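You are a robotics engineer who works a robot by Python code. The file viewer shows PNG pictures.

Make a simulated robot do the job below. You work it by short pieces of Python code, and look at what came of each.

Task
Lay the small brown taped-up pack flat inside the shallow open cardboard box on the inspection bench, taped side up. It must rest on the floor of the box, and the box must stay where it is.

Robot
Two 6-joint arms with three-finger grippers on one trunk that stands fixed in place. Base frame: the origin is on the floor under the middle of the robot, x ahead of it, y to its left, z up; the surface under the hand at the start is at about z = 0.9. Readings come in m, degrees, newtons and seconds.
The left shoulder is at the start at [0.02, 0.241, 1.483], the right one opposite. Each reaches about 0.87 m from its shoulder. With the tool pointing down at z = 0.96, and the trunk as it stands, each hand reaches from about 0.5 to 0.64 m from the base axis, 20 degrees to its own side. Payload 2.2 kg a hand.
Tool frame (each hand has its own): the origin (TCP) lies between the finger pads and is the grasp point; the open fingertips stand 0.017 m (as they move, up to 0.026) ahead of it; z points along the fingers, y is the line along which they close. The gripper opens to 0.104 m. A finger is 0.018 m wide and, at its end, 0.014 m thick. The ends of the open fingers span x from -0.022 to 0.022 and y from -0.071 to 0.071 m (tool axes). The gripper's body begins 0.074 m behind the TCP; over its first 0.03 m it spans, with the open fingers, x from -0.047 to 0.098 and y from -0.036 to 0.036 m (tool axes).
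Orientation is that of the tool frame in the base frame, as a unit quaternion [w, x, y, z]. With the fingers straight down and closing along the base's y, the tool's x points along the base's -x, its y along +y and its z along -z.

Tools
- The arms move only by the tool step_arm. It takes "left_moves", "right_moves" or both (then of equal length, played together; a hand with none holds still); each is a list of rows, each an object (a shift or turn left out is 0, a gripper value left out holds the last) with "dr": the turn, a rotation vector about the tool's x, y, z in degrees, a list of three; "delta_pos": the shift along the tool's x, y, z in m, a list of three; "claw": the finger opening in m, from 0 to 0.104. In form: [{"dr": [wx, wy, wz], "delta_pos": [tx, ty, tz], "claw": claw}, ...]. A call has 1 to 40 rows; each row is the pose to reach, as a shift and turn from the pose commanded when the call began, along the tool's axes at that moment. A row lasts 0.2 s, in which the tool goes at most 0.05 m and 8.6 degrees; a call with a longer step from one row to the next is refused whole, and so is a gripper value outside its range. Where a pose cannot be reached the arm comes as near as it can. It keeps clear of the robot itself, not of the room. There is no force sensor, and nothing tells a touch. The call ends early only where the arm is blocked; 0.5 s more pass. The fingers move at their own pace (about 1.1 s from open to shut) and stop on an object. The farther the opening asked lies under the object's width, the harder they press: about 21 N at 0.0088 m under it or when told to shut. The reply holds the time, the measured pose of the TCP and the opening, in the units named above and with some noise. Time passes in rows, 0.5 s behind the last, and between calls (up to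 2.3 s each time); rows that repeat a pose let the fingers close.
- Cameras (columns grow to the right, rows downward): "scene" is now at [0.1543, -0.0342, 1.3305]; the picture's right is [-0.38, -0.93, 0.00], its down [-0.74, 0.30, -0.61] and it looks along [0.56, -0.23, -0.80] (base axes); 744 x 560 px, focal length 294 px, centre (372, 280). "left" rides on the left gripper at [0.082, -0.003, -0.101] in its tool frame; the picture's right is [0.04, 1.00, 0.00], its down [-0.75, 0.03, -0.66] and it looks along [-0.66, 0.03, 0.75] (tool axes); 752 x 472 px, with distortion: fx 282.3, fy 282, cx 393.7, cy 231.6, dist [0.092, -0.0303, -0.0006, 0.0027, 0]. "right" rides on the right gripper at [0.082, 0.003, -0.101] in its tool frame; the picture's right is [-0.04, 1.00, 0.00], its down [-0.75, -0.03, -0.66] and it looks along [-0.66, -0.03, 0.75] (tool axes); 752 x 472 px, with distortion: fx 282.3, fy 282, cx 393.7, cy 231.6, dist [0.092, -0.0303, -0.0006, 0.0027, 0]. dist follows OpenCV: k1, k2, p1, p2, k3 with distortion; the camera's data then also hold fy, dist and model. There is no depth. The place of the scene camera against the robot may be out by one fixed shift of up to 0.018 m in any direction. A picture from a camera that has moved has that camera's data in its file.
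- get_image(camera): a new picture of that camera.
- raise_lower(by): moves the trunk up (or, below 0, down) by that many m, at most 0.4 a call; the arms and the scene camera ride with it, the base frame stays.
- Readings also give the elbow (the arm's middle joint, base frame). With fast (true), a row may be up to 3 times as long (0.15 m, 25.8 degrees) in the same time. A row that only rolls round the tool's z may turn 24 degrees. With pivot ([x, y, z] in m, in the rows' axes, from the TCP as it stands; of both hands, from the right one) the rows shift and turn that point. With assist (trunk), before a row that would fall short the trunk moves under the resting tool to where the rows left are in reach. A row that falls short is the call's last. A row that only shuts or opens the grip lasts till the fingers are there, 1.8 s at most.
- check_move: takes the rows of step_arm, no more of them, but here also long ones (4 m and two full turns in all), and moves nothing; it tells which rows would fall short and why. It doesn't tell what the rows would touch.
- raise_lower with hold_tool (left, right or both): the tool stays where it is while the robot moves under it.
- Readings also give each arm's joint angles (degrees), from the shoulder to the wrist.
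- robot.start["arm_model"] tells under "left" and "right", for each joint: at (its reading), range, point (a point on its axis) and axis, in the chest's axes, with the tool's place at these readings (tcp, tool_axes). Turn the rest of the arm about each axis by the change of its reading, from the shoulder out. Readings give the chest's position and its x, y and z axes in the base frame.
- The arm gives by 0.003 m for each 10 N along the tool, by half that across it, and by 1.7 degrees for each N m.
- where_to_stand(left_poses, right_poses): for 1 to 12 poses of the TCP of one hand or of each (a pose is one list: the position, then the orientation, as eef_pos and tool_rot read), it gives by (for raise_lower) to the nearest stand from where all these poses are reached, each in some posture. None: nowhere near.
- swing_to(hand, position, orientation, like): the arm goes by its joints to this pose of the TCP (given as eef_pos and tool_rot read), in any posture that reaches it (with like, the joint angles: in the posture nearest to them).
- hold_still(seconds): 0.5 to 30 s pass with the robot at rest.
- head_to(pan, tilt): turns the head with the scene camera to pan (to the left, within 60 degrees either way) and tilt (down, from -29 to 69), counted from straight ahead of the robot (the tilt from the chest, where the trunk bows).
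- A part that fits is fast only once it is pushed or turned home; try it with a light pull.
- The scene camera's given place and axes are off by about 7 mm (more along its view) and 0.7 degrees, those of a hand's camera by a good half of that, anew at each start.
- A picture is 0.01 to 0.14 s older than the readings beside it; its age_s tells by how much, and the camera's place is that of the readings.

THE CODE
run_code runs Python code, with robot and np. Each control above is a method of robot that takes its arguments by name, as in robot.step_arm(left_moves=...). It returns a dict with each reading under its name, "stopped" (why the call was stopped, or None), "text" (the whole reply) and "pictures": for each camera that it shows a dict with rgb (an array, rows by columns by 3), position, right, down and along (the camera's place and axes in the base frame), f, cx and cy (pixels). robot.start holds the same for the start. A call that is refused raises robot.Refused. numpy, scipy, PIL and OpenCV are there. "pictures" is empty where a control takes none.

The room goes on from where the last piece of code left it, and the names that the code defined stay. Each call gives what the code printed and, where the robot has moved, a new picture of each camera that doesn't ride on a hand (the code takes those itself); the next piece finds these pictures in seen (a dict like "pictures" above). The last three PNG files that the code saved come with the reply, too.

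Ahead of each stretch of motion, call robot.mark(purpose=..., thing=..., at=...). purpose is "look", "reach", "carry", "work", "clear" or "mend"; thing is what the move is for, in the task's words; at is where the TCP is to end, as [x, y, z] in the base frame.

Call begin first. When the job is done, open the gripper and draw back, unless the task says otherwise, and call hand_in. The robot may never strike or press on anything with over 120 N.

Request:
begin()

```text
The code runs in /workdir/runs/start0.
time: 0.0
left_eef_pos: [0.6152, 0.2418, 1.0631]
left_tool_rot: [0.0, 0.0, 1.0, -0.001]
left_width: 0.1038
left_joint angles: [48.2, 0.0, 0.0, 47.1, 0.0, -95.2, 0.0]
left_elbow: [0.296, 0.2402, 1.2778]
right_eef_pos: [0.3498, -0.3999, 1.1171]
right_tool_rot: [0.001, -0.001, 1.0, 0.001]
right_width: 0.1041
right_joint angles: [-51.4, 135.4, 0.0, 117.2, 95.0, -26.0, 46.8]
right_elbow: [0.2299, -0.4824, 1.6115]
trunk travel left (down, up): [-0.675, 0.067]
chest position: [0.0018, 0.0006, 1.4827]
chest axes: [[1.0, 0.0004, -0.0015], [-0.0004, 1.0, 0.0001], [0.0015, -0.0001, 1.0]]
head pan, tilt: [-22.2, 52.7]
at 0 s; pictures: scene
```

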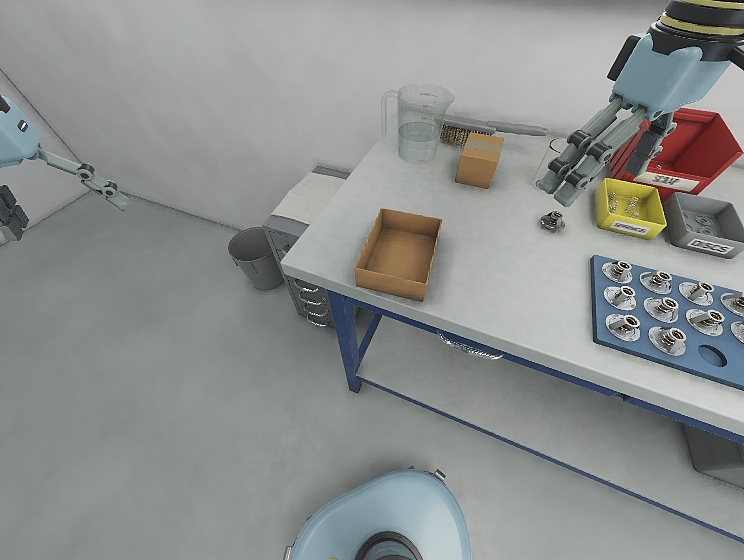

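```python
from PIL import Image
import json
print(robot.start.keys())
print(robot.start['text'])
print(robot.start['arm_model'])
P={}
for c in ['scene','left','right']:
    r=robot.get_image(camera=c)
    print(r.keys())
    p=r['pictures'][c]; P[c]=p
    print(c,{k:v for k,v in p.items() if k!='rgb'})
Image.fromarray(P['left']['rgb']).save('l.png')
Image.fromarray(P['right']['rgb']).save('r.png')
im=Image.fromarray(P['scene']['rgb']).crop((330,70,590,320)).resize((1040,1000),Image.LANCZOS); im.save('s.png')
```

```text
dict_keys(['stopped', 'text', 'time', 'left_eef_pos', 'left_tool_rot', 'left_width', 'left_joint angles', 'left_elbow', 'right_eef_pos', 'right_tool_rot', 'right_width', 'right_joint angles', 'right_elbow', 'trunk travel left (down, up)', 'chest position', 'chest axes', 'head pan, tilt', 'pictures', 'arm_model'])
time: 0.0
left_eef_pos: [0.6152, 0.2418, 1.0631]
left_tool_rot: [0.0, 0.0, 1.0, -0.001]
left_width: 0.1038
left_joint angles: [48.2, 0.0, 0.0, 47.1, 0.0, -95.2, 0.0]
left_elbow: [0.296, 0.2402, 1.2778]
right_eef_pos: [0.3498, -0.3999, 1.1171]
right_tool_rot: [0.001, -0.001, 1.0, 0.001]
right_width: 0.1041
right_joint angles: [-51.4, 135.4, 0.0, 117.2, 95.0, -26.0, 46.8]
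right_elbow: [0.2299, -0.4824, 1.6115]
trunk travel left (down, up): [-0.675, 0.067]
chest position: [0.0018, 0.0006, 1.4827]
chest axes: [[1.0, 0.0004, -0.0015], [-0.0004, 1.0, 0.0001], [0.0015, -0.0001, 1.0]]
head pan, tilt: [-22.2, 52.7]
{'left': {'at': [48.18, -0.01, 0.0, 47.08, -0.03, -95.2, -0.01], 'range': [[-66.0, 170.0], [-23.0, 147.0], [0.0, 0.0], [2.0, 144.0], [-164.0, 164.0], [-115.0, 115.0], [-172.0, 172.0]], 'point': [[0.0194, 0.1704, 0.0002], [0.0194, 0.2413, 0.0002], [0.0961, 0.2413, -0.0684], [0.2955, 0.2412, -0.2058], [0.3993, 0.2412, -0.2268], [0.6138, 0.2412, -0.2069], [0.6138, 0.2412, -0.2619]], 'axis': [[0.0, -1.0, 0.0001], [0.6665, 0.0001, 0.7455], [0.0, 0.0, 0.0], [-0.0002, -1.0, 0.0003], [-0.9957, 0.0002, -0.0921], [-0.0001, -1.0, -0.0002], [-0.0015, -0.0002, 1.0]], 'slides': [False, False, False, False, False, False, False], 'tcp': [0.6141, 0.2412, -0.4191], 'tool_axes': [[-1.0, 0.0004, -0.0015], [0.0004, 1.0, 0.0002], [0.0015, 0.0002, -1.0]]}, 'right': {'at': [-51.42, 135.44, 0.0, 117.2, 94.97, -25.99, 46.81], 'range': [[-66.0, 170.0], [-23.0, 147.0], [0.0, 0.0], [2.0, 144.0], [-164.0, 164.0], [-115.0, 115.0], [-172.0, 172.0]], 'point': [[0.0194, -0.1701, 0.0003], [0.0194, -0.241, 0.0003], [0.0767, -0.3133, 0.0461], [0.2294, -0.4818, 0.1291], [0.2836, -0.4683, 0.0392], [0.3484, -0.3993, -0.1543], [0.3484, -0.3992, -0.2093]], 'axis': [[0.0, -1.0, 0.0001], [-0.6239, 0.0001, 0.7815], [0.0, 0.0, 0.0], [0.5483, 0.7125, 0.4377], [0.3005, 0.3206, -0.8983], [0.73, -0.6834, 0.0002], [0.0011, 0.0008, -1.0]], 'slides': [False, False, False, False, False, False, False], 'tcp': [0.3486, -0.3991, -0.3665], 'tool_axes': [[-1.0, -0.0013, -0.0011], [-0.0013, 1.0, 0.0008], [0.0011, 0.0008, -1.0]]}}
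dict_keys(['stopped', 'text', 'taken', 'pictures'])
scene {'position': array([ 0.1543, -0.0342,  1.3305]), 'right': array([-3.776e-01, -9.260e-01,  1.000e-04]), 'down': array([-0.7369,  0.3004, -0.6056]), 'along': array([ 0.5608, -0.2287, -0.7958]), 'f': 293.9, 'cx': 372.0, 'cy': 280.0, 'age_s': 0.036}
dict_keys(['stopped', 'text', 'taken', 'pictures'])
left {'position': array([0.53  , 0.2383, 1.163 ]), 'right': array([-4.080e-02,  9.992e-01,  4.000e-04]), 'down': array([0.7538, 0.0305, 0.6564]), 'along': array([ 0.6558,  0.0271, -0.7544]), 'f': 282.3, 'cx': 393.7, 'cy': 231.6, 'fy': 282.0, 'dist': array([ 0.092 , -0.0303, -0.0006,  0.0027,  0.    ]), 'model': 'radial', 'age_s': 0.041}
dict_keys(['stopped', 'text', 'taken', 'pictures'])
right {'position': array([ 0.2671, -0.397 ,  1.2171]), 'right': array([0.0391, 0.9993, 0.001 ]), 'down': array([ 0.7548, -0.0302,  0.6554]), 'along': array([ 0.6548, -0.0249, -0.7554]), 'f': 282.3, 'cx': 393.7, 'cy': 231.6, 'fy': 282.0, 'dist': array([ 0.092 , -0.0303, -0.0006,  0.0027,  0.    ]), 'model': 'radial', 'age_s': 0.03}
at 0 s; pictures: l.png, r.png, s.png
```

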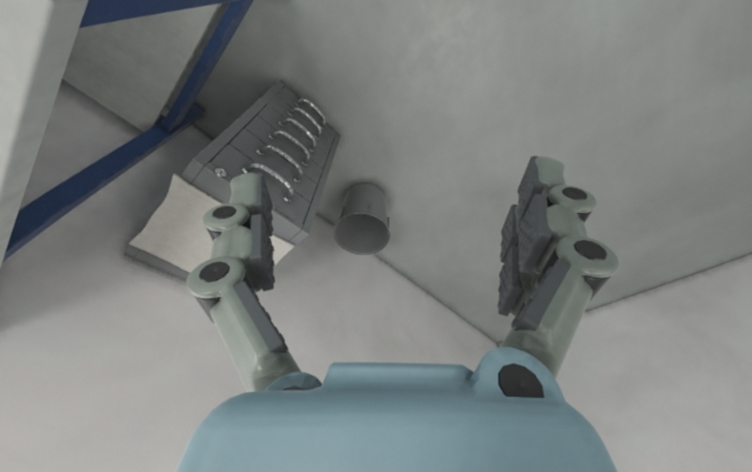

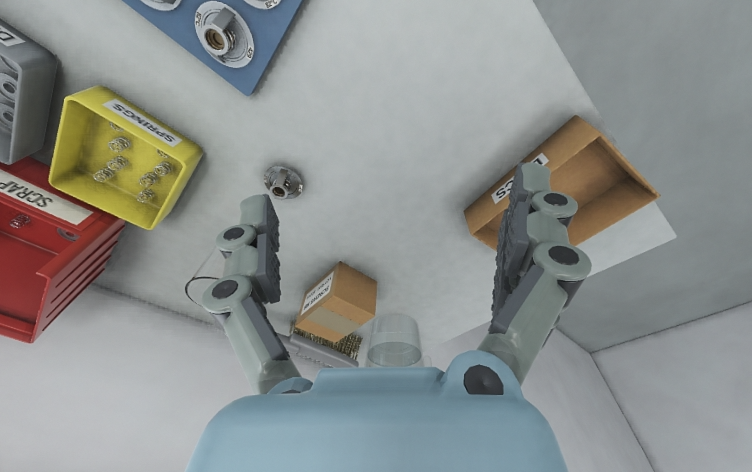

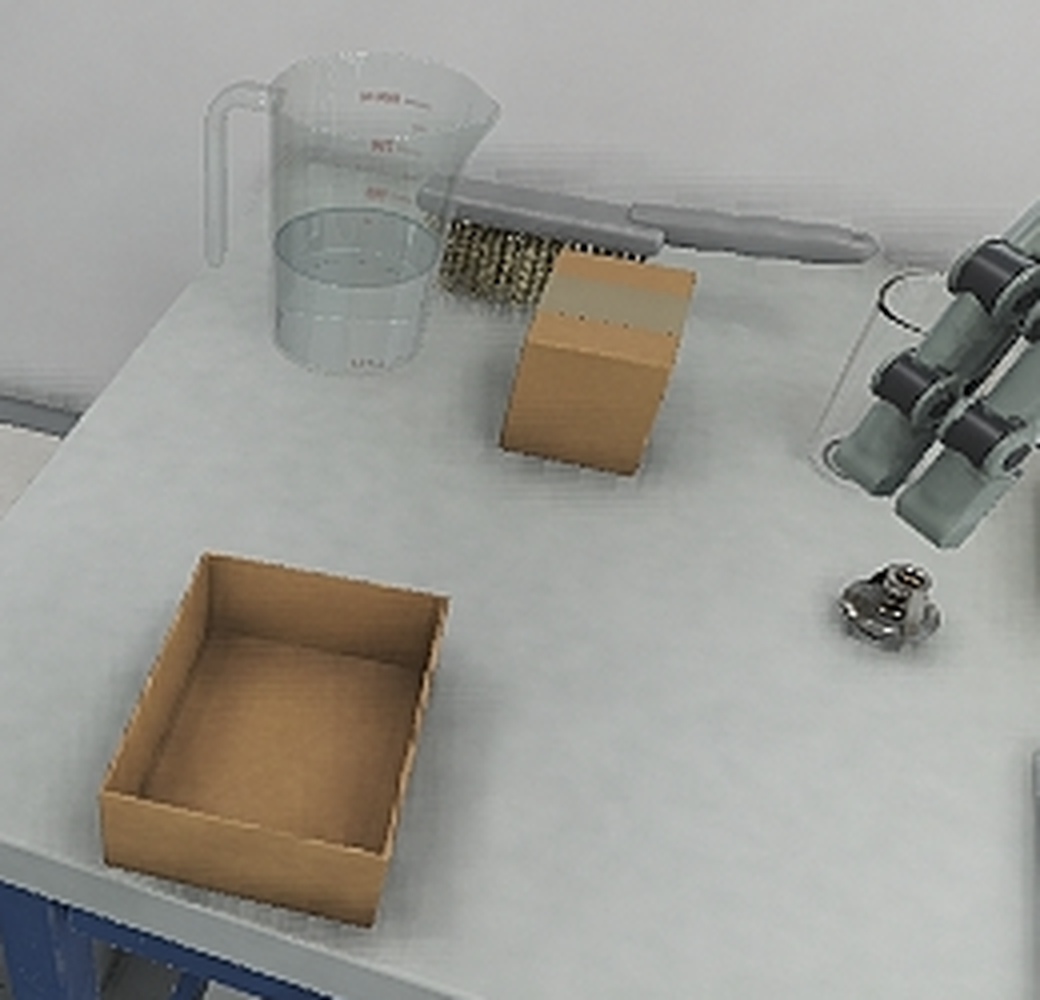

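```python
import cv2
from PIL import ImageDraw
def crop(p,box,s,name,grid=10):
    im=Image.fromarray(p['rgb']).crop(box).resize(((box[2]-box[0])*s,(box[3]-box[1])*s),Image.BICUBIC)
    d=ImageDraw.Draw(im)
    for x in range((box[0]//grid+1)*grid,box[2],grid):
        X=(x-box[0]+0.5)*s; d.line([(X,0),(X,8)],fill='red'); d.text((X+2,8),str(x),fill='red')
    for y in range((box[1]//grid+1)*grid,box[3],grid):
        Y=(y-box[1]+0.5)*s; d.line([(0,Y),(8,Y)],fill='red'); d.text((10,Y-4),str(y),fill='red')
    im.save(name)
crop(P['right'],(280,250,400,360),9,'a.png')
crop(P['scene'],(440,115,520,200),12,'b.png')
crop(P['right'],(450,100,690,290),5,'c.png')
```

```text
at 0 s; pictures: a.png, b.png, c.png
```

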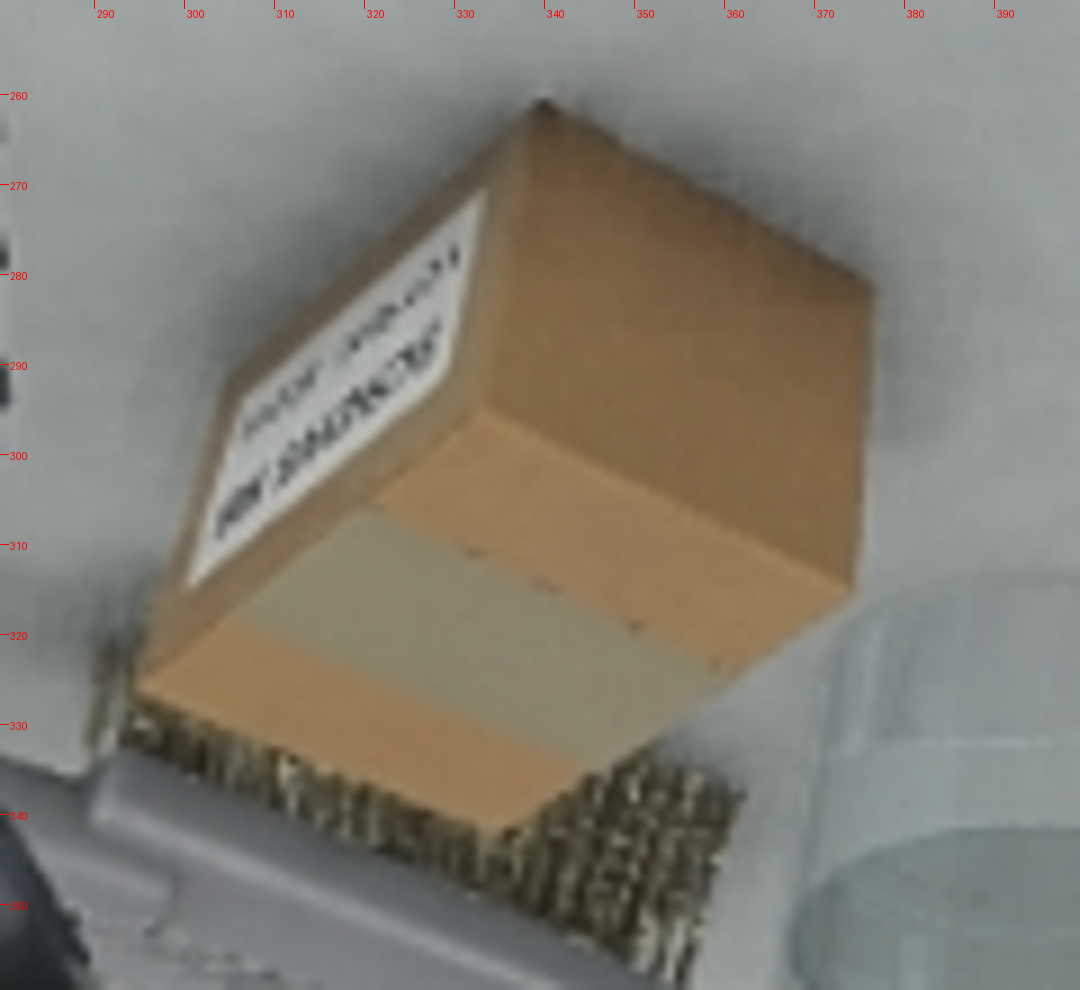

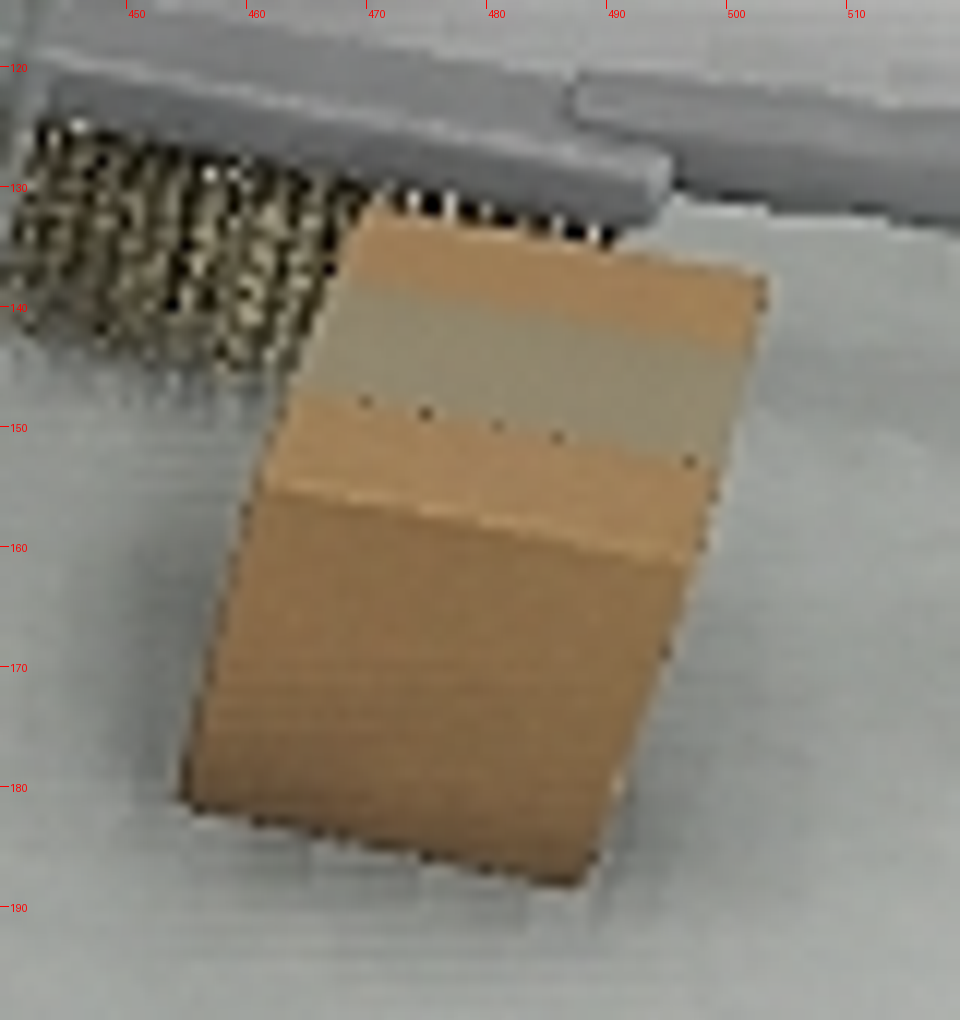

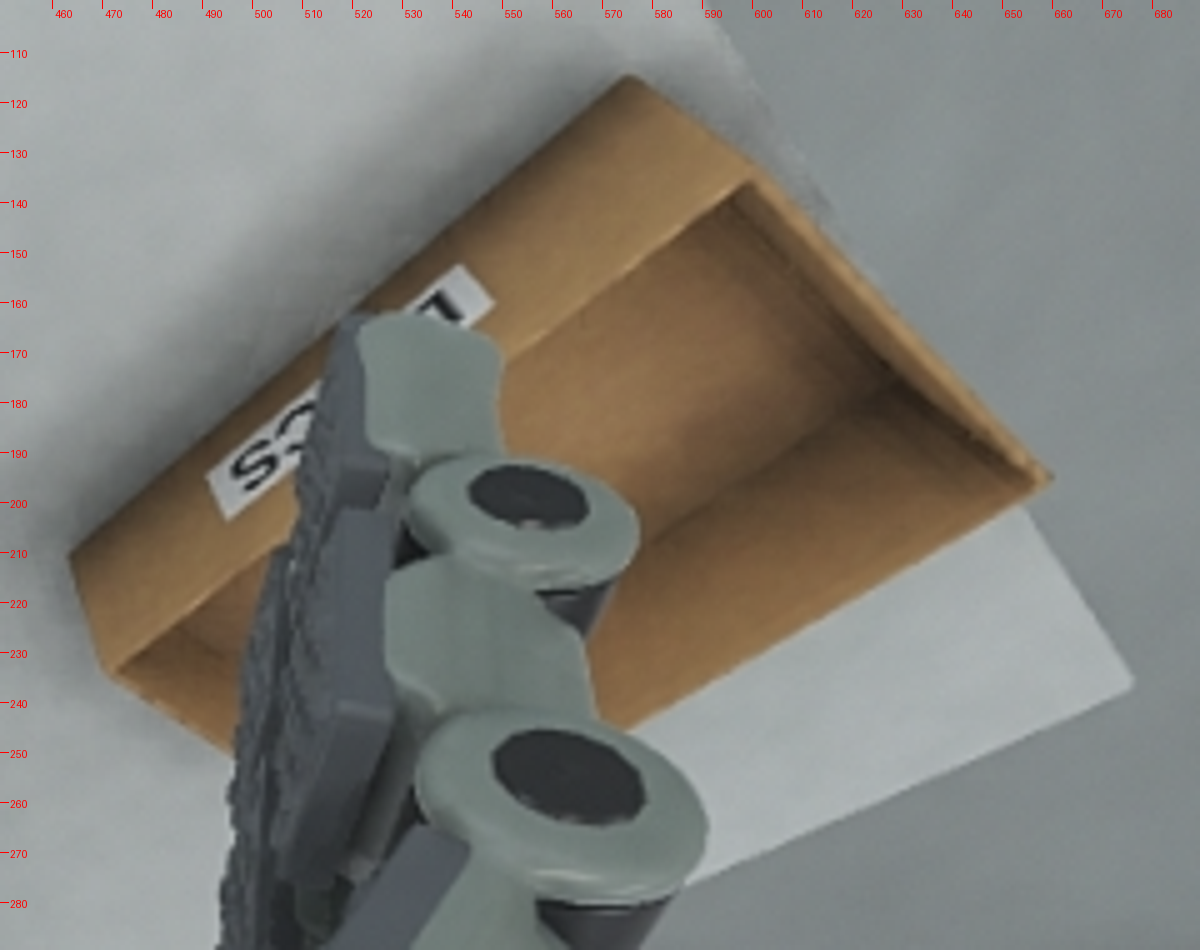

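```python
def ray(p,u,v):
    if 'dist' in p:
        K=np.array([[p['f'],0,p['cx']],[0,p['fy'],p['cy']],[0,0,1]])
        x,y=cv2.undistortPointsIter(np.array([[[u,v]]],float),K,np.array(p['dist']),None,None,(3,100,1e-9))[0,0]
    else:
        x=(u-p['cx'])/p['f']; y=(v-p['cy'])/p['f']
    d=p['along']+x*p['right']+y*p['down']
    return np.array(p['position']),d/np.linalg.norm(d)
def proj(p,X):
    d=np.array(X)-p['position']; c=np.array([d@p['right'],d@p['down'],d@p['along']])
    if 'dist' in p:
        K=np.array([[p['f'],0,p['cx']],[0,p['fy'],p['cy']],[0,0,1]])
        return cv2.projectPoints(c[None],np.zeros(3),np.zeros(3),K,np.array(p['dist']))[0][0,0]
    return np.array([p['cx']+p['f']*c[0]/c[2],p['cy']+p['f']*c[1]/c[2]])
def tri(*rs):
    A=np.zeros((3,3));b=np.zeros(3)
    for o,d in rs:
        M=np.eye(3)-np.outer(d,d);A+=M;b+=M@o
    X=np.linalg.solve(A,b)
    return X,[np.linalg.norm(np.cross(X-o,d)) for o,d in rs]
def onz(p,u,v,z):
    o,d=ray(p,u,v); return o+d*(z-o[2])/d[2]
np.set_printoptions(precision=4,suppress=True)
S=lambda X,Y:(440+X/12-.5,115+Y/12-.5)
Rr=lambda X,Y:(280+X/9-.5,250+Y/9-.5)
pk={'bot near right':(S(583,889),Rr(543,98)),'bot near left':(S(178,803),Rr(876,286)),
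'top near right':(S(697,563),Rr(481,408)),'top near left':(S(260,481),Rr(856,594)),
'top far right':(S(768,272),Rr(130,688)),'top far left':(S(366,207),Rr(496,835))}
for k,(a,b) in pk.items(): print(k,*tri(ray(P['scene'],*a),ray(P['right'],*b)))
crop(P['scene'],(340,195,460,315),9,'b.png')
```

```text
bot near right [ 0.5768 -0.4897  0.9263] [np.float64(0.002741723810951848), np.float64(0.0027417238109519702)]
bot near left [ 0.6352 -0.439   0.9207] [np.float64(0.0029782338153920666), np.float64(0.002978233815392159)]
top near right [ 0.578  -0.4901  0.9897] [np.float64(0.004280880221250274), np.float64(0.004280880221250299)]
top near left [ 0.6361 -0.4397  0.9851] [np.float64(0.004157006114194973), np.float64(0.004157006114194624)]
top far right [ 0.6543 -0.5628  0.989 ] [np.float64(0.006016524129266115), np.float64(0.006016524129266271)]
top far left [ 0.7123 -0.5123  0.9851] [np.float64(0.0054093414381441345), np.float64(0.005409341438143975)]
at 0 s; pictures: b.png
```

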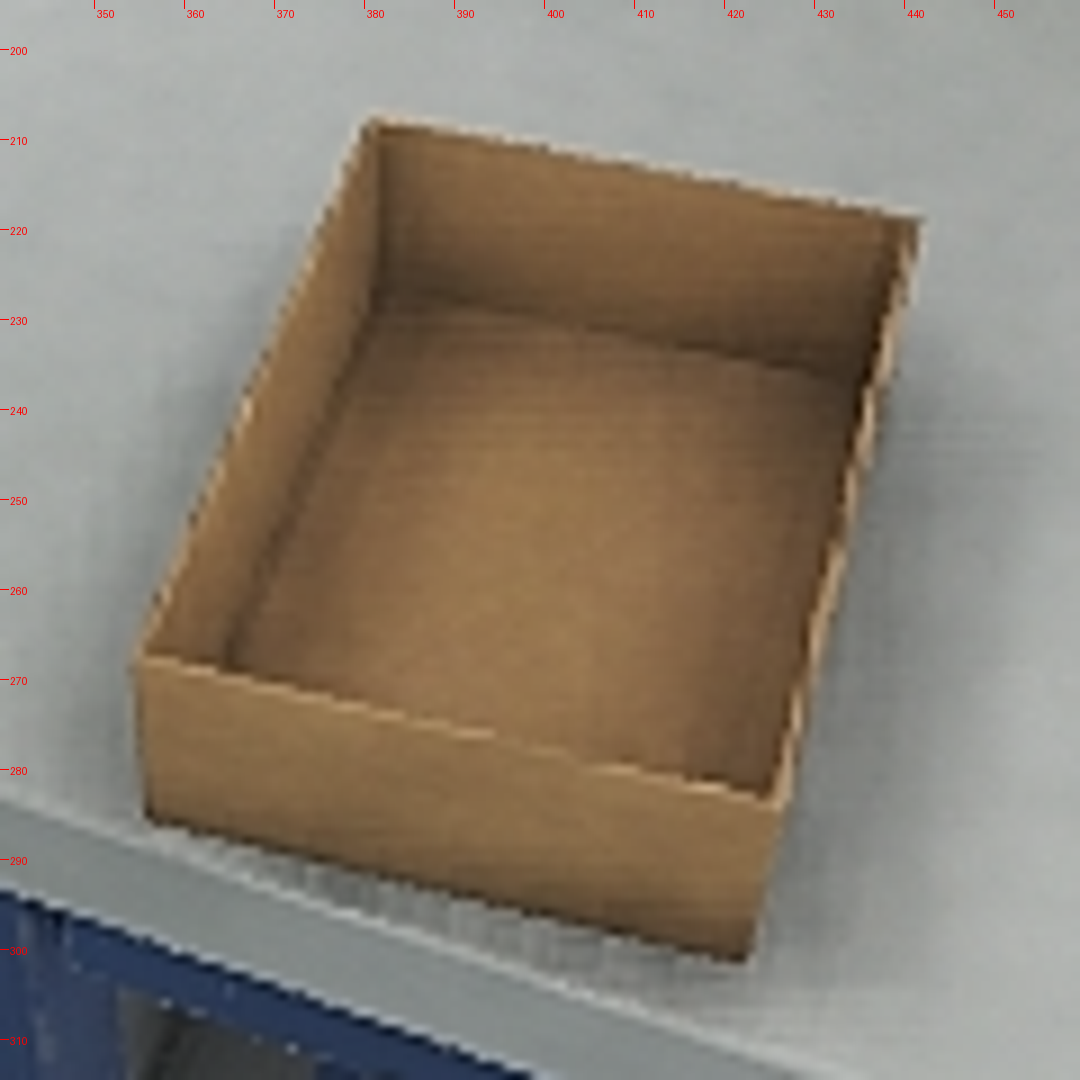

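```python
from scipy.optimize import least_squares
from scipy.spatial.transform import Rotation as Rot
S2=lambda X,Y:(340+X/9-.5,195+Y/9-.5)
R2=lambda X,Y:(450+X/5-.5,100+Y/5-.5)
# corner: (sx along length far=+1, sy left=+1, top)
obs=[]
nm={'bot near right':(-1,-1,0),'bot near left':(-1,1,0),'top near right':(-1,-1,1),'top near left':(-1,1,1),'top far right':(1,-1,1),'top far left':(1,1,1)}
for k,(a,b) in pk.items():
    obs+= [('scene','pack',nm[k],a),('right','pack',nm[k],b)]
obs+=[('right','pack',(1,-1,0),Rr(226,377))]
obs+=[('scene','box',(-1,-1,0),S2(748,962)),('scene','box',(-1,-1,1),S2(786,805)),('scene','box',(-1,1,1),S2(136,656)),('scene','box',(1,-1,1),S2(922,215)),('scene','box',(1,1,1),S2(370,117)),('scene','box',(-1,1,0),S2(147,822)),
('right','box',(-1,-1,0),R2(629,73)),('right','box',(1,-1,0),R2(68,555)),('right','box',(1,-1,1),R2(106,678)),('right','box',(-1,-1,1),R2(755,172)),('right','box',(-1,1,1),R2(1055,477))]
def corner(b,zt,c):
    x,y,yaw,L,W,H=b
    return np.array([x+c[0]*L/2*np.cos(yaw)-c[1]*W/2*np.sin(yaw),y+c[0]*L/2*np.sin(yaw)+c[1]*W/2*np.cos(yaw),zt+c[2]*H])
def adj(p,e):
    q=dict(p); R=Rot.from_rotvec(e[3:6]).as_matrix()
    q['position']=p['position']+e[:3]
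    for k in ['right','down','along']: q[k]=R@p[k]
    return q
def res(x):
    cams={'scene':adj(P['scene'],x[13:19]),'right':adj(P['right'],x[19:25])}
    r=[]
    for cam,o,c,uv in obs:
        X=corner(x[0:6] if o=='pack' else x[6:12],x[12],c)
        r+=list((proj(cams[cam],X)-uv)/0.5)
    r+=list(x[13:16]/0.009)+list(x[16:19]/np.radians(.5))+list(x[19:22]/0.0025)+list(x[22:25]/np.radians(.3))
    return np.array(r)
x0=np.r_[.645,-.5,-.8,.105,.077,.064, .45,-.22,-.8,.17,.12,.05,.92,np.zeros(12)]
s=least_squares(res,x0,x_scale=0.01); x=s.x
cov=np.linalg.inv(s.jac.T@s.jac); sd=np.sqrt(np.diag(cov))
print('pack',x[:6],np.degrees(x[2]));print('box',x[6:12],np.degrees(x[8]));print('zt',x[12]);print(x[13:19],x[19:25]);print(sd);print(s.fun)
X0=x.copy()
```

```text
pack [ 0.6747 -0.5096 -0.77    0.1111  0.0794  0.0687] -44.11774326577964
box [ 0.4865 -0.212  -0.6776  0.1601  0.1188  0.0504] -38.821099530293175
zt 0.897532619170107
[ 0.0102  0.0062 -0.0123  0.0079 -0.0043 -0.002 ] [-0.0008 -0.0005  0.001  -0.0016 -0.0046  0.0022]
[0.0108 0.0049 0.0068 0.003  0.002  0.0017 0.0062 0.0046 0.0053 0.0039
 0.0029 0.0014 0.0084 0.0042 0.0085 0.0045 0.0044 0.0051 0.0049 0.0024
 0.0025 0.0024 0.0033 0.0039 0.0045]
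[-0.3264  0.1496 -0.155   0.2606 -0.1064  0.0689 -0.1767 -0.5929  0.0558
  0.2047 -0.2268  0.5342 -0.5623 -0.2163  0.2472 -0.2459  0.6027  0.5402
  0.3038  0.3595  0.2215 -0.248   0.0335 -0.4981 -0.2098  0.302  -0.2041
  0.2925 -0.4098 -0.1508  0.0973  0.5476 -0.5542 -0.3523  0.3123 -0.8786
  0.8236  0.0411 -0.6339  0.3781  0.6411  0.7383  0.1221 -0.7002 -0.0269
 -1.549   0.141   1.2908  1.1325  0.6834 -1.37    0.9042 -0.4962 -0.2272
 -0.3146 -0.1898  0.3805 -0.3047 -0.8862  0.4202]
at 0 s; pictures: none, as the robot has not moved
```

```python
def Rtool(yaw,tilt=0):
    # fingers down; yaw about base z; tilt>0 leans the fingertips outward (away from robot)
    R0=np.diag([-1.,1,-1])
    return Rot.from_euler('z',yaw,degrees=True).as_matrix()@Rot.from_euler('y',-tilt,degrees=True).as_matrix()@R0
def quat(R):
    q=Rot.from_matrix(R).as_quat(); return [float(q[3]),float(q[0]),float(q[1]),float(q[2])]
def toR(q): return Rot.from_quat([q[1],q[2],q[3],q[0]]).as_matrix()
for tilt in [0,10,20,30,40]:
    print(tilt,Rtool(-44,tilt)[:,2])
    g=[[.675,-.51,.965]+quat(Rtool(-44,tilt)),[.675,-.51,1.05]+quat(Rtool(-44,tilt))]
    b=[[.487,-.212,.968]+quat(Rtool(-39,tilt)),[.487,-.212,1.05]+quat(Rtool(-39,tilt))]
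    for nme,ps in [('grasp',g),('place',b),('both',g+b)]:
        r=robot.where_to_stand(right_poses=ps); print(tilt,nme,r['text'])
```

```text
0 [ 0.  0. -1.]
0 grasp by: None
0 place by: 0.0
0 both by: None
10 [ 0.1249 -0.1206 -0.9848]
10 grasp by: None
10 place by: 0.0
10 both by: None
20 [ 0.246  -0.2376 -0.9397]
20 grasp by: -0.3
20 place by: None
20 both by: None
30 [ 0.3597 -0.3473 -0.866 ]
30 grasp by: -0.4
30 place by: None
30 both by: None
40 [ 0.4624 -0.4465 -0.766 ]
40 grasp by: -0.4
40 place by: None
40 both by: None
at 0 s; pictures: scene
```

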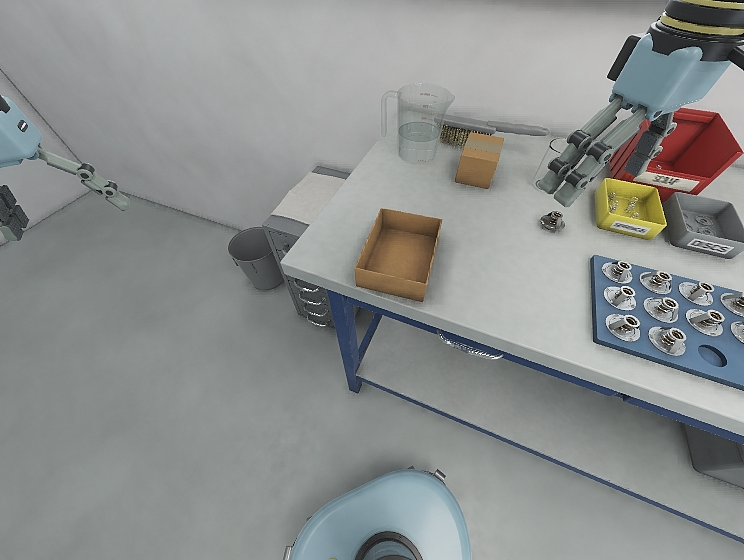

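```python
AM=robot.start['arm_model']
def fk(q,side='right',full=False):
    m=AM[side]; R=np.eye(3); t=np.zeros(3); pts=[]
    for i in range(7):
        pts.append(R@np.array(m['point'][i])+t)
        a=np.array(m['axis'][i],float)
        if np.linalg.norm(a)<.5: continue
        a/=np.linalg.norm(a); p=np.array(m['point'][i])
        Ri=Rot.from_rotvec(a*np.radians(q[i]-m['at'][i])).as_matrix()
        t=t+R@(p-Ri@p); R=R@Ri
    pos=R@np.array(m['tcp'])+t; Ro=R@np.array(m['tool_axes']).T
    return (pos,Ro,pts) if full else (pos,Ro)
idx=[0,1,3,4,5,6]
def ik(pos,R,chest,q0,side='right',Rc=np.eye(3)):
    rng=np.array(AM[side]['range'])[idx]
    pc=Rc.T@(np.array(pos)-chest); Rr_=Rc.T@R
    def f(v):
        q=np.zeros(7);q[idx]=v; p,Ro=fk(q,side)
        return np.r_[p-pc,0.2*Rot.from_matrix(Ro@Rr_.T).as_rotvec()]
    s=least_squares(f,np.clip(np.array(q0)[idx],rng[:,0]+.01,rng[:,1]-.01),bounds=(rng[:,0],rng[:,1]),x_scale=50,max_nfev=60)
    q=np.zeros(7);q[idx]=s.x
    return q,np.linalg.norm(s.fun)
rs=np.random.RandomState(0)
def allik(pos,R,chest,side='right',n=20):
    rng=np.array(AM[side]['range']);out=[]
    for i in range(n):
        q,e=ik(pos,R,chest,rs.uniform(rng[:,0],rng[:,1]),side)
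        if e<1e-3 and not any(np.abs(q-o).max()<3 for o in out): out.append(q)
    return out
np.set_printoptions(precision=3,suppress=True,linewidth=160)
for by in [0,-.15,-.3]:
    ch=np.array([.0018,.0006,1.4827+by])
    for tilt in [0,20,30]:
        for nme,pos,yaw in [('grasp',[.675,-.51,.965],-44),('place',[.487,-.212,.968],-39)]:
            sol=allik(pos,Rtool(yaw,tilt),ch,n=12)
            print(by,tilt,nme,[np.round(q).astype(int).tolist() for q in sol])
```

```text
0 0 grasp []
0 0 place [[20, -4, 0, 76, -3, -97, 40]]
0 20 grasp []
0 20 place [[11, -11, 0, 87, 156, 82, -140], [11, -11, 0, 87, -24, -82, 40]]
0 30 grasp []
0 30 place [[6, -14, 0, 88, -34, -72, 42], [6, -14, 0, 89, 146, 72, -138]]
-0.15 0 grasp []
-0.15 0 place []
-0.15 20 grasp [[66, 20, 0, 16, -1, -65, 28]]
-0.15 20 place [[17, -15, 0, 106, 152, 105, -150], [17, -15, 0, 106, -28, -105, 30]]
-0.15 30 grasp [[51, 19, 0, 43, -3, -69, 32]]
-0.15 30 place [[11, -21, 0, 109, -38, -92, 27]]
-0.3 0 grasp []
-0.3 0 place []
-0.3 20 grasp [[68, 21, 0, 40, -1, -91, 25]]
-0.3 20 place []
-0.3 30 grasp [[58, 21, 0, 56, -3, -89, 28]]
-0.3 30 place []
at 0 s; pictures: none, as the robot has not moved
```

```python
for tilt in [0,5,10,15,20,25,30,40]:
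    o=[]
    for pos,yaw in [([.675,-.51,.965],-44),([.675,-.51,1.03],-44),([.66,-.495,.965],-44),([.487,-.212,.968],-39),([.487,-.212,1.04],-39),([.487,-.212,.968],-60),([.487,-.212,.968],-20)]:
        o.append(robot.where_to_stand(right_poses=[pos+quat(Rtool(yaw,tilt))])['text'])
    print(tilt,o)
```

```text
0 ['by: None', 'by: None', 'by: None', 'by: -0.1', 'by: 0.0', 'by: -0.1', 'by: -0.1']
5 ['by: None', 'by: None', 'by: None', 'by: -0.1', 'by: 0.0', 'by: -0.1', 'by: -0.1']
10 ['by: None', 'by: None', 'by: -0.4', 'by: 0.0', 'by: 0.0', 'by: 0.0', 'by: 0.0']
15 ['by: None', 'by: None', 'by: -0.4', 'by: None', 'by: None', 'by: None', 'by: 0.0']
20 ['by: -0.4', 'by: -0.3', 'by: -0.4', 'by: None', 'by: None', 'by: None', 'by: 0.0']
25 ['by: -0.4', 'by: -0.3', 'by: -0.4', 'by: None', 'by: None', 'by: None', 'by: None']
30 ['by: -0.4', 'by: -0.3', 'by: -0.4', 'by: None', 'by: None', 'by: None', 'by: None']
40 ['by: -0.4', 'by: -0.4', 'by: -0.4', 'by: None', 'by: None', 'by: None', 'by: None']
at 0 s; pictures: scene
```

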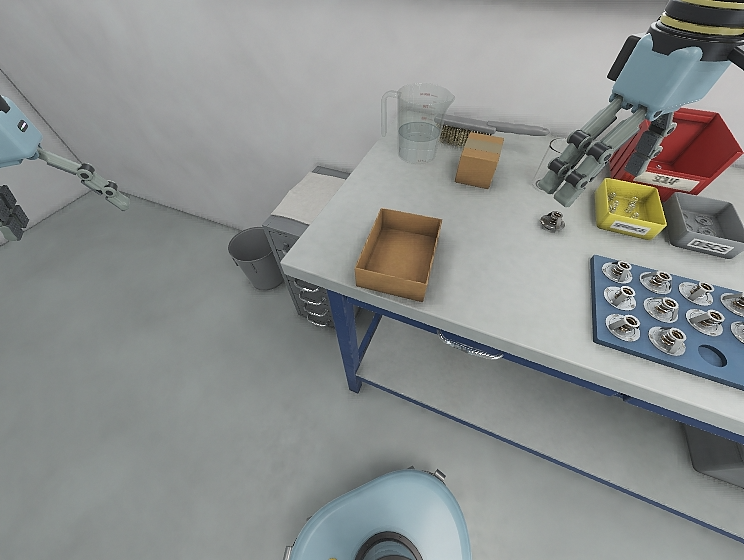

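```python
st=robot.start
cur_p=np.array(st['right_eef_pos']); cur_R=toR(st['right_tool_rot'])
def row(p,R,p0,R0,claw=None):
    d={'delta_pos':[float(v) for v in R0.T@(np.array(p)-p0)],'dr':[float(v) for v in np.degrees(Rot.from_matrix(R0.T@R).as_rotvec())]}
    if claw is not None: d['claw']=float(claw)
    return d
for tilt in [10,15,20,30]:
    r=robot.check_move(right_moves=[row([.487,-.212,.968],Rtool(-39,tilt),cur_p,cur_R)]); print(tilt,r['text'])
for tilt in [15,20]:
    r=robot.check_move(right_moves=[row([.675,-.51,.965],Rtool(-44,tilt),cur_p,cur_R)]); print('g',tilt,r['text'])
print(r.keys())
```

```text
10 right hand would fall short: row 1 (row 1: joint 2 at its end (1 is at the shoulder); short by 0.237 m and 35.0 degrees; another posture of the arm reaches the last pose; with assist the robot looks for a place from which the rows are in reach)
15 right hand would fall short: row 1 (row 1: joint 2 at its end (1 is at the shoulder); short by 0.237 m and 36.0 degrees; the last pose is in reach with the trunk moved by 0.05 m; with assist the robot looks for a place from which the rows are in reach)
20 right hand would fall short: row 1 (row 1: joint 2 at its end (1 is at the shoulder); short by 0.236 m and 37.0 degrees; no clear posture reaches the last pose from here; it does with the tool turned by [9.0, 12.0, 0.0] degrees about the base axes; with assist the robot looks for a place from which the rows are in reach)
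30 right hand would fall short: row 1 (row 1: joint 2 at its end (1 is at the shoulder); short by 0.235 m and 42.0 degrees; no clear posture reaches the last pose from here; it does with the tool turned by [14.0, 2.0, 5.0] degrees about the base axes; with assist the robot looks for a place from which the rows are in reach)
g 15 right hand would fall short: row 1 (row 1: joint 1, 2 at its end (1 is at the shoulder); short by 0.279 m and 34.0 degrees; the last pose is in reach with the trunk moved by -0.2 m; with assist the robot looks for a place from which the rows are in reach)
g 20 right hand would fall short: row 1 (row 1: joint 1, 2 at its end (1 is at the shoulder); short by 0.273 m and 35.0 degrees; the last pose is in reach with the trunk moved by -0.15 m; with assist the robot looks for a place from which the rows are in reach)
dict_keys(['stopped', 'text', 'right hand would fall short', 'pictures'])
at 0 s; pictures: scene
```

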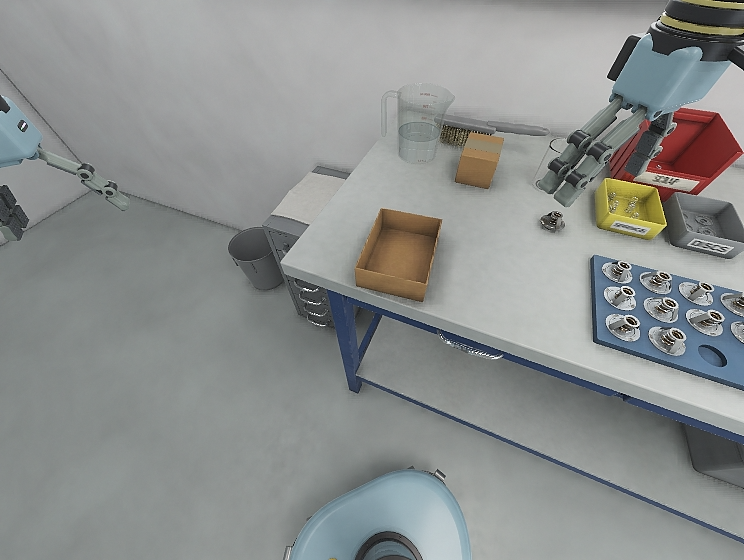

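```python
import re
def probe(p,R):
    t=robot.check_move(right_moves=[row(p,R,cur_p,cur_R)])['text']
    m=re.search(r'trunk moved by (-?[\d.]+)',t)
    if m: return m.group(1)
    if 'another posture' in t: return '0'
    return 'X'
u=np.array([np.cos(np.radians(-44)),np.sin(np.radians(-44)),0])
for tilt in [5,8,10,12,14,16]:
    print('grasp',tilt,[(d,probe(np.array([.675,-.51,.968])+d*u,Rtool(-44,tilt))) for d in [-.04,-.03,-.02,-.01,0,.01,.02]])
ub=np.array([np.cos(np.radians(-39)),np.sin(np.radians(-39)),0])
for tilt in [8,10,12,14,16,18]:
    print('place',tilt,[(d,probe(np.array([.487,-.212,.972])+d*ub,Rtool(-39,tilt))) for d in [-.02,-.01,0,.01,.02,.03]])
```

```text
grasp 5 [(-0.04, '-0.2'), (-0.03, '-0.2'), (-0.02, '-0.25'), (-0.01, '-0.3'), (0, '-0.4'), (0.01, 'X'), (0.02, 'X')]
grasp 8 [(-0.04, '-0.15'), (-0.03, '-0.2'), (-0.02, '-0.2'), (-0.01, '-0.25'), (0, '-0.3'), (0.01, '-0.4'), (0.02, 'X')]
grasp 10 [(-0.04, '-0.15'), (-0.03, '-0.15'), (-0.02, '-0.2'), (-0.01, '-0.25'), (0, '-0.3'), (0.01, '-0.35'), (0.02, '-0.45')]
grasp 12 [(-0.04, '-0.1'), (-0.03, '-0.15'), (-0.02, '-0.15'), (-0.01, '-0.2'), (0, '-0.25'), (0.01, '-0.3'), (0.02, '-0.35')]
grasp 14 [(-0.04, '-0.1'), (-0.03, '-0.15'), (-0.02, '-0.15'), (-0.01, '-0.2'), (0, '-0.2'), (0.01, '-0.25'), (0.02, '-0.3')]
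grasp 16 [(-0.04, '-0.1'), (-0.03, '-0.1'), (-0.02, '-0.15'), (-0.01, '-0.15'), (0, '-0.2'), (0.01, '-0.25'), (0.02, '-0.25')]
place 8 [(-0.02, '0.05'), (-0.01, '0'), (0, '0'), (0.01, '0'), (0.02, '0'), (0.03, '0')]
place 10 [(-0.02, '0.05'), (-0.01, '0'), (0, '0'), (0.01, '0'), (0.02, '0'), (0.03, '0')]
place 12 [(-0.02, 'X'), (-0.01, '0.05'), (0, '0'), (0.01, '0'), (0.02, '0'), (0.03, '0')]
place 14 [(-0.02, 'X'), (-0.01, 'X'), (0, '0.05'), (0.01, '0'), (0.02, '0'), (0.03, '0')]
place 16 [(-0.02, 'X'), (-0.01, 'X'), (0, '0.05'), (0.01, '0'), (0.02, '0'), (0.03, '0')]
place 18 [(-0.02, 'X'), (-0.01, 'X'), (0, 'X'), (0.01, '0.05'), (0.02, '0'), (0.03, '0')]
at 0 s; pictures: scene
```

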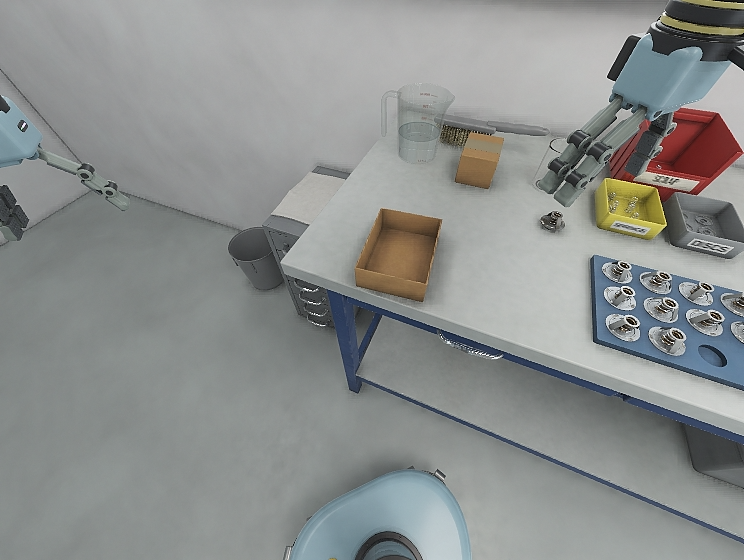

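```python
sc=adj(P['scene'],X0[13:19]); rc=adj(P['right'],X0[19:25]); zt=X0[12]
for n,uv in [('table corner',(281,263)),('front edge',(744,424)),('front edge2',(500,342)),('back left',(381,139)),('back edge',(545,136)),('back edge2',(742,168)),('jug base',(417,156)),('glass base',(544,185)),('brush',(455,145)),('valve',(552,224)),('yellow',(625,228)),('red near',(690,196))]:
    print(n,onz(sc,*uv,zt))
print('glass top',tri(ray(sc,560,145),ray(rc,203,290)))
print('red top near-left',tri(ray(sc,637,150),ray(rc,48,278)))
ch0=np.array(st['chest position'])
q0=np.array(st['right_joint angles'])
G=np.array([.675,-.51,.968])
for back,z in [(.07,1.07),(.06,1.08),(.05,1.09),(.06,1.10)]:
    p=G-back*u; p[2]=z
    o=[]
    for by,f in [(0,0),(-.15,.005),(-.28,.02),(-.32,.028)]:
        q,e=ik(p,Rtool(-44,12),ch0+[f,0,by],[50,20,0,50,0,-80,25]); o.append((np.round(q).astype(int).tolist(),round(e,4)))
    print(back,z,o)
p=G-.06*u;p[2]=1.08
q1,e=ik(p,Rtool(-44,12),ch0,[50,20,0,50,0,-80,25])
for t in np.linspace(0,1,11):
    a,Rm,pts=fk(q0+(q1-q0)*t,full=True); print(round(t,1),a+ch0,Rm[:,2],pts[3]+ch0)
```

```text
table corner [ 0.566 -0.003  0.898]
front edge [ 0.059 -0.502  0.898]
front edge2 [ 0.275 -0.283  0.898]
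back left [ 0.918 -0.361  0.898]
back edge [ 0.75  -0.796  0.898]
back edge2 [ 0.432 -1.129  0.898]
jug base [ 0.799 -0.413  0.898]
glass base [ 0.567 -0.63   0.898]
brush [ 0.808 -0.535  0.898]
valve [ 0.454 -0.549  0.898]
yellow [ 0.386 -0.678  0.898]
red near [ 0.406 -0.902  0.898]
glass top (array([ 0.631, -0.712,  0.939]), [np.float64(0.006961596795768486), np.float64(0.006961596795768596)])
red top near-left (array([ 0.555, -0.87 ,  0.95 ]), [np.float64(0.009946271389815962), np.float64(0.0099462713898163)])
0.07 1.07 [([49, 19, 0, 43, 6, -83, 31], np.float64(0.0)), ([54, 21, 0, 61, 7, -105, 30], np.float64(0.0)), ([66, 22, 0, 61, 5, -115, 27], np.float64(0.0225)), ([75, 21, 0, 50, 1, -115, 24], np.float64(0.0392))]
0.06 1.08 [([51, 19, 0, 39, 6, -82, 30], np.float64(0.0)), ([56, 21, 0, 57, 6, -105, 29], np.float64(0.0)), ([69, 22, 0, 57, 3, -115, 26], np.float64(0.0167)), ([78, 21, 0, 46, -1, -115, 23], np.float64(0.0314))]
0.05 1.09 [([55, 19, 0, 35, 5, -81, 29], np.float64(0.0)), ([59, 22, 0, 53, 6, -104, 28], np.float64(0.0)), ([72, 22, 0, 53, 2, -115, 25], np.float64(0.0101)), ([81, 21, 0, 44, -2, -115, 23], np.float64(0.023))]
0.06 1.1 [([51, 19, 0, 43, 6, -85, 30], np.float64(0.0)), ([58, 22, 0, 58, 6, -107, 29], np.float64(0.0)), ([73, 21, 0, 52, 1, -115, 25], np.float64(0.0211)), ([84, 20, 0, 39, -3, -115, 22], np.float64(0.0324))]
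0.0 [ 0.35  -0.399  1.116] [ 0.001  0.001 -1.   ] [ 0.231 -0.481  1.612]
0.1 [ 0.425 -0.48   1.166] [ 0.238 -0.083 -0.968] [ 0.169 -0.526  1.607]
0.2 [ 0.465 -0.568  1.216] [ 0.409 -0.195 -0.892] [ 0.113 -0.558  1.578]
0.3 [ 0.476 -0.654  1.249] [ 0.498 -0.314 -0.809] [ 0.071 -0.578  1.531]
0.4 [ 0.467 -0.724  1.254] [ 0.511 -0.413 -0.754] [ 0.05  -0.583  1.471]
0.5 [ 0.456 -0.767  1.228] [ 0.472 -0.471 -0.745] [ 0.052 -0.575  1.407]
0.6 [ 0.457 -0.776  1.18 ] [ 0.409 -0.472 -0.781] [ 0.077 -0.553  1.349]
0.7 [ 0.48  -0.746  1.125] [ 0.342 -0.418 -0.842] [ 0.121 -0.518  1.304]
0.8 [ 0.523 -0.679  1.081] [ 0.277 -0.324 -0.905] [ 0.178 -0.471  1.281]
0.9 [ 0.578 -0.583  1.064] [ 0.214 -0.221 -0.952] [ 0.239 -0.415  1.281]
1.0 [ 0.632 -0.468  1.08 ] [ 0.15  -0.144 -0.978] [ 0.294 -0.352  1.305]
at 0 s; pictures: none, as the robot has not moved
```

```python
for tilt,by,f in [(15,-.25,.015),(15,-.22,.01)]:
    print('tilt',tilt,'by',by)
    for dz in [0,.03,.05,.07,.09]:
        o=[]
        for back in [-.01,0,.02,.03,.04,.06,.08]:
            p=G-back*u+[0,0,dz]
            q,e=ik(p,Rtool(-44,tilt),ch0+[f,0,by],[60,20,0,40,0,-90,25])
            q2,e2=ik(p-[0,0,by],Rtool(-44,tilt),ch0,[60,20,0,40,0,-90,25])
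            o.append(f"{back}:el{q[3]:.0f}/w{q[5]:.0f}{'!' if e>1e-3 else ''}(top el{q2[3]:.0f}{'!' if e2>1e-3 else ''})")
        print(dz,' '.join(o))
```

```text
tilt 15 by -0.25
0 -0.01:el29/w-86(top el11!) 0:el37/w-90(top el22) 0.02:el48/w-96(top el40) 0.03:el53/w-98(top el46) 0.04:el57/w-100(top el51) 0.06:el65/w-104(top el59) 0.08:el71/w-107(top el66)
0.03 -0.01:el31/w-90(top el11!) 0:el39/w-94(top el25) 0.02:el50/w-99(top el41) 0.03:el54/w-102(top el47) 0.04:el58/w-104(top el52) 0.06:el65/w-107(top el60) 0.08:el72/w-111(top el67)
0.05 -0.01:el31/w-92(top el11!) 0:el39/w-96(top el26) 0.02:el50/w-101(top el42) 0.03:el54/w-104(top el47) 0.04:el58/w-106(top el52) 0.06:el66/w-110(top el60) 0.08:el72/w-113(top el67)
0.07 -0.01:el31/w-93(top el11!) 0:el39/w-97(top el26) 0.02:el50/w-103(top el42) 0.03:el54/w-105(top el47) 0.04:el58/w-108(top el52) 0.06:el66/w-112(top el60) 0.08:el72/w-115(top el67)
0.09 -0.01:el31/w-95(top el11!) 0:el39/w-99(top el25) 0.02:el50/w-105(top el41) 0.03:el54/w-107(top el47) 0.04:el58/w-109(top el52) 0.06:el65/w-113(top el60) 0.08:el71/w-115!(top el67)
tilt 15 by -0.22
0 -0.01:el14/w-76(top el11!) 0:el30/w-84(top el13) 0.02:el44/w-91(top el38) 0.03:el49/w-93(top el44) 0.04:el53/w-96(top el49) 0.06:el61/w-100(top el57) 0.08:el68/w-103(top el65)
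0.03 -0.01:el23/w-83(top el11!) 0:el33/w-88(top el22) 0.02:el46/w-95(top el40) 0.03:el51/w-97(top el46) 0.04:el55/w-99(top el51) 0.06:el63/w-103(top el59) 0.08:el69/w-107(top el66)
0.05 -0.01:el25/w-86(top el11!) 0:el35/w-91(top el25) 0.02:el47/w-97(top el41) 0.03:el52/w-99(top el47) 0.04:el56/w-102(top el51) 0.06:el63/w-105(top el60) 0.08:el70/w-109(top el67)
0.07 -0.01:el26/w-88(top el11!) 0:el35/w-93(top el26) 0.02:el47/w-99(top el42) 0.03:el52/w-102(top el47) 0.04:el56/w-104(top el52) 0.06:el64/w-108(top el60) 0.08:el70/w-111(top el67)
0.09 -0.01:el27/w-90(top el11!) 0:el36/w-95(top el26) 0.02:el47/w-101(top el42) 0.03:el52/w-103(top el47) 0.04:el56/w-106(top el52) 0.06:el64/w-110(top el60) 0.08:el70/w-113(top el67)
at 0 s; pictures: none, as the robot has not moved
```

```python
TILT=15
p=G-.04*u+[0,0,.30]
q1,e=ik(p,Rtool(-44,TILT),ch0,[60,20,0,40,0,-90,25]); print(q1,e)
robot.mark(purpose='reach',thing='small brown taped-up pack',at=[float(v) for v in p])
try:
    r=robot.swing_to(hand='right',position=[float(v) for v in p],orientation=quat(Rtool(-44,TILT)),like=[float(v) for v in q1])
    print(r['text'])
    P1=robot.get_image(camera='right')['pictures']['right']; Image.fromarray(P1['rgb']).save('r.png')
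except robot.Refused as ex: print('refused',ex)
```

```text
[  62.512   21.235    0.      51.965    3.156 -102.502   27.172] 6.685029421510153e-09
time: 4.2
left_eef_pos: [0.6145, 0.2416, 1.0616]
left_tool_rot: [-0.001, 0.0, 1.0, -0.001]
left_width: 0.1038
left_joint angles: [48.2, 0.0, 0.0, 47.5, -0.1, -95.6, 0.0]
left_elbow: [0.2985, 0.2411, 1.2746]
right_eef_pos: [0.6473, -0.4813, 1.2692]
right_tool_rot: [0.123, 0.372, 0.919, -0.048]
right_width: 0.1041
right_joint angles: [62.8, 21.2, 0.0, 52.0, 3.2, -102.6, 27.2]
right_elbow: [0.3186, -0.3664, 1.3629]
trunk travel left (down, up): [-0.675, 0.067]
chest position: [0.0024, 0.0011, 1.4804]
chest axes: [[1.0, 0.0, -0.0017], [0.0, 1.0, -0.0001], [0.0017, 0.0001, 1.0]]
head pan, tilt: [-22.2, 52.7]
at 4 s; pictures: scene, r.png
```

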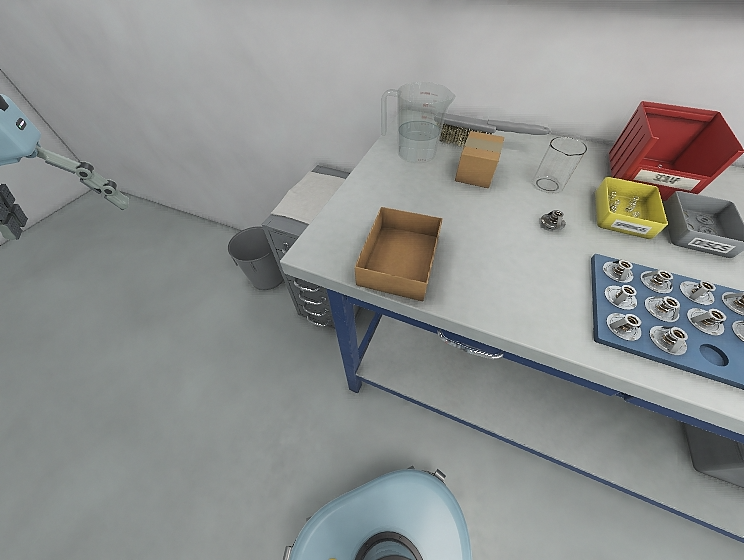

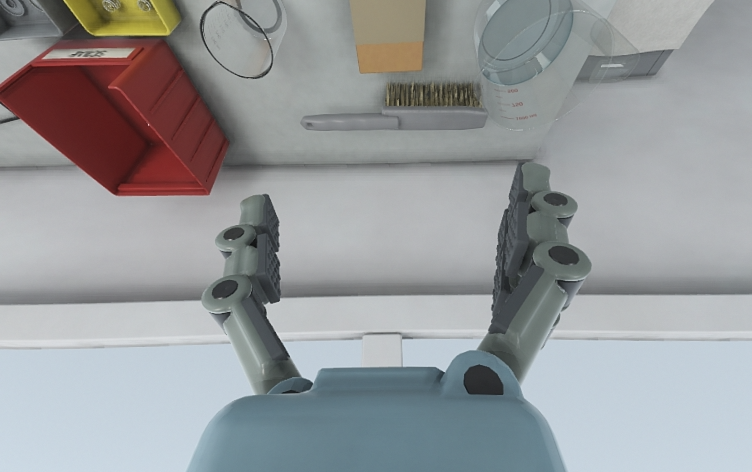

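```python
crop(P1,(335,0,445,90),10,'a.png')
rc1=adj(P1,X0[19:25])
for c in [(1,-1,1),(1,1,1),(-1,1,1),(-1,-1,1)]: print(c,proj(rc1,corner(X0[:6],zt,c)))
print({k:v for k,v in P1.items() if k!='rgb'})
```

```text
(1, -1, 1) [361.16   75.063]
(1, 1, 1) [422.406  72.066]
(-1, 1, 1) [429.26  -52.278]
(-1, -1, 1) [345.403 -47.312]
{'position': array([ 0.575, -0.407,  1.344]), 'right': array([0.723, 0.691, 0.015]), 'down': array([ 0.377, -0.411,  0.83 ]), 'along': array([ 0.58 , -0.594, -0.557]), 'f': 282.3, 'cx': 393.7, 'cy': 231.6, 'fy': 282.0, 'dist': array([ 0.092, -0.03 , -0.001,  0.003,  0.   ]), 'model': 'radial', 'age_s': 0.039}
at 4 s; pictures: a.png
```

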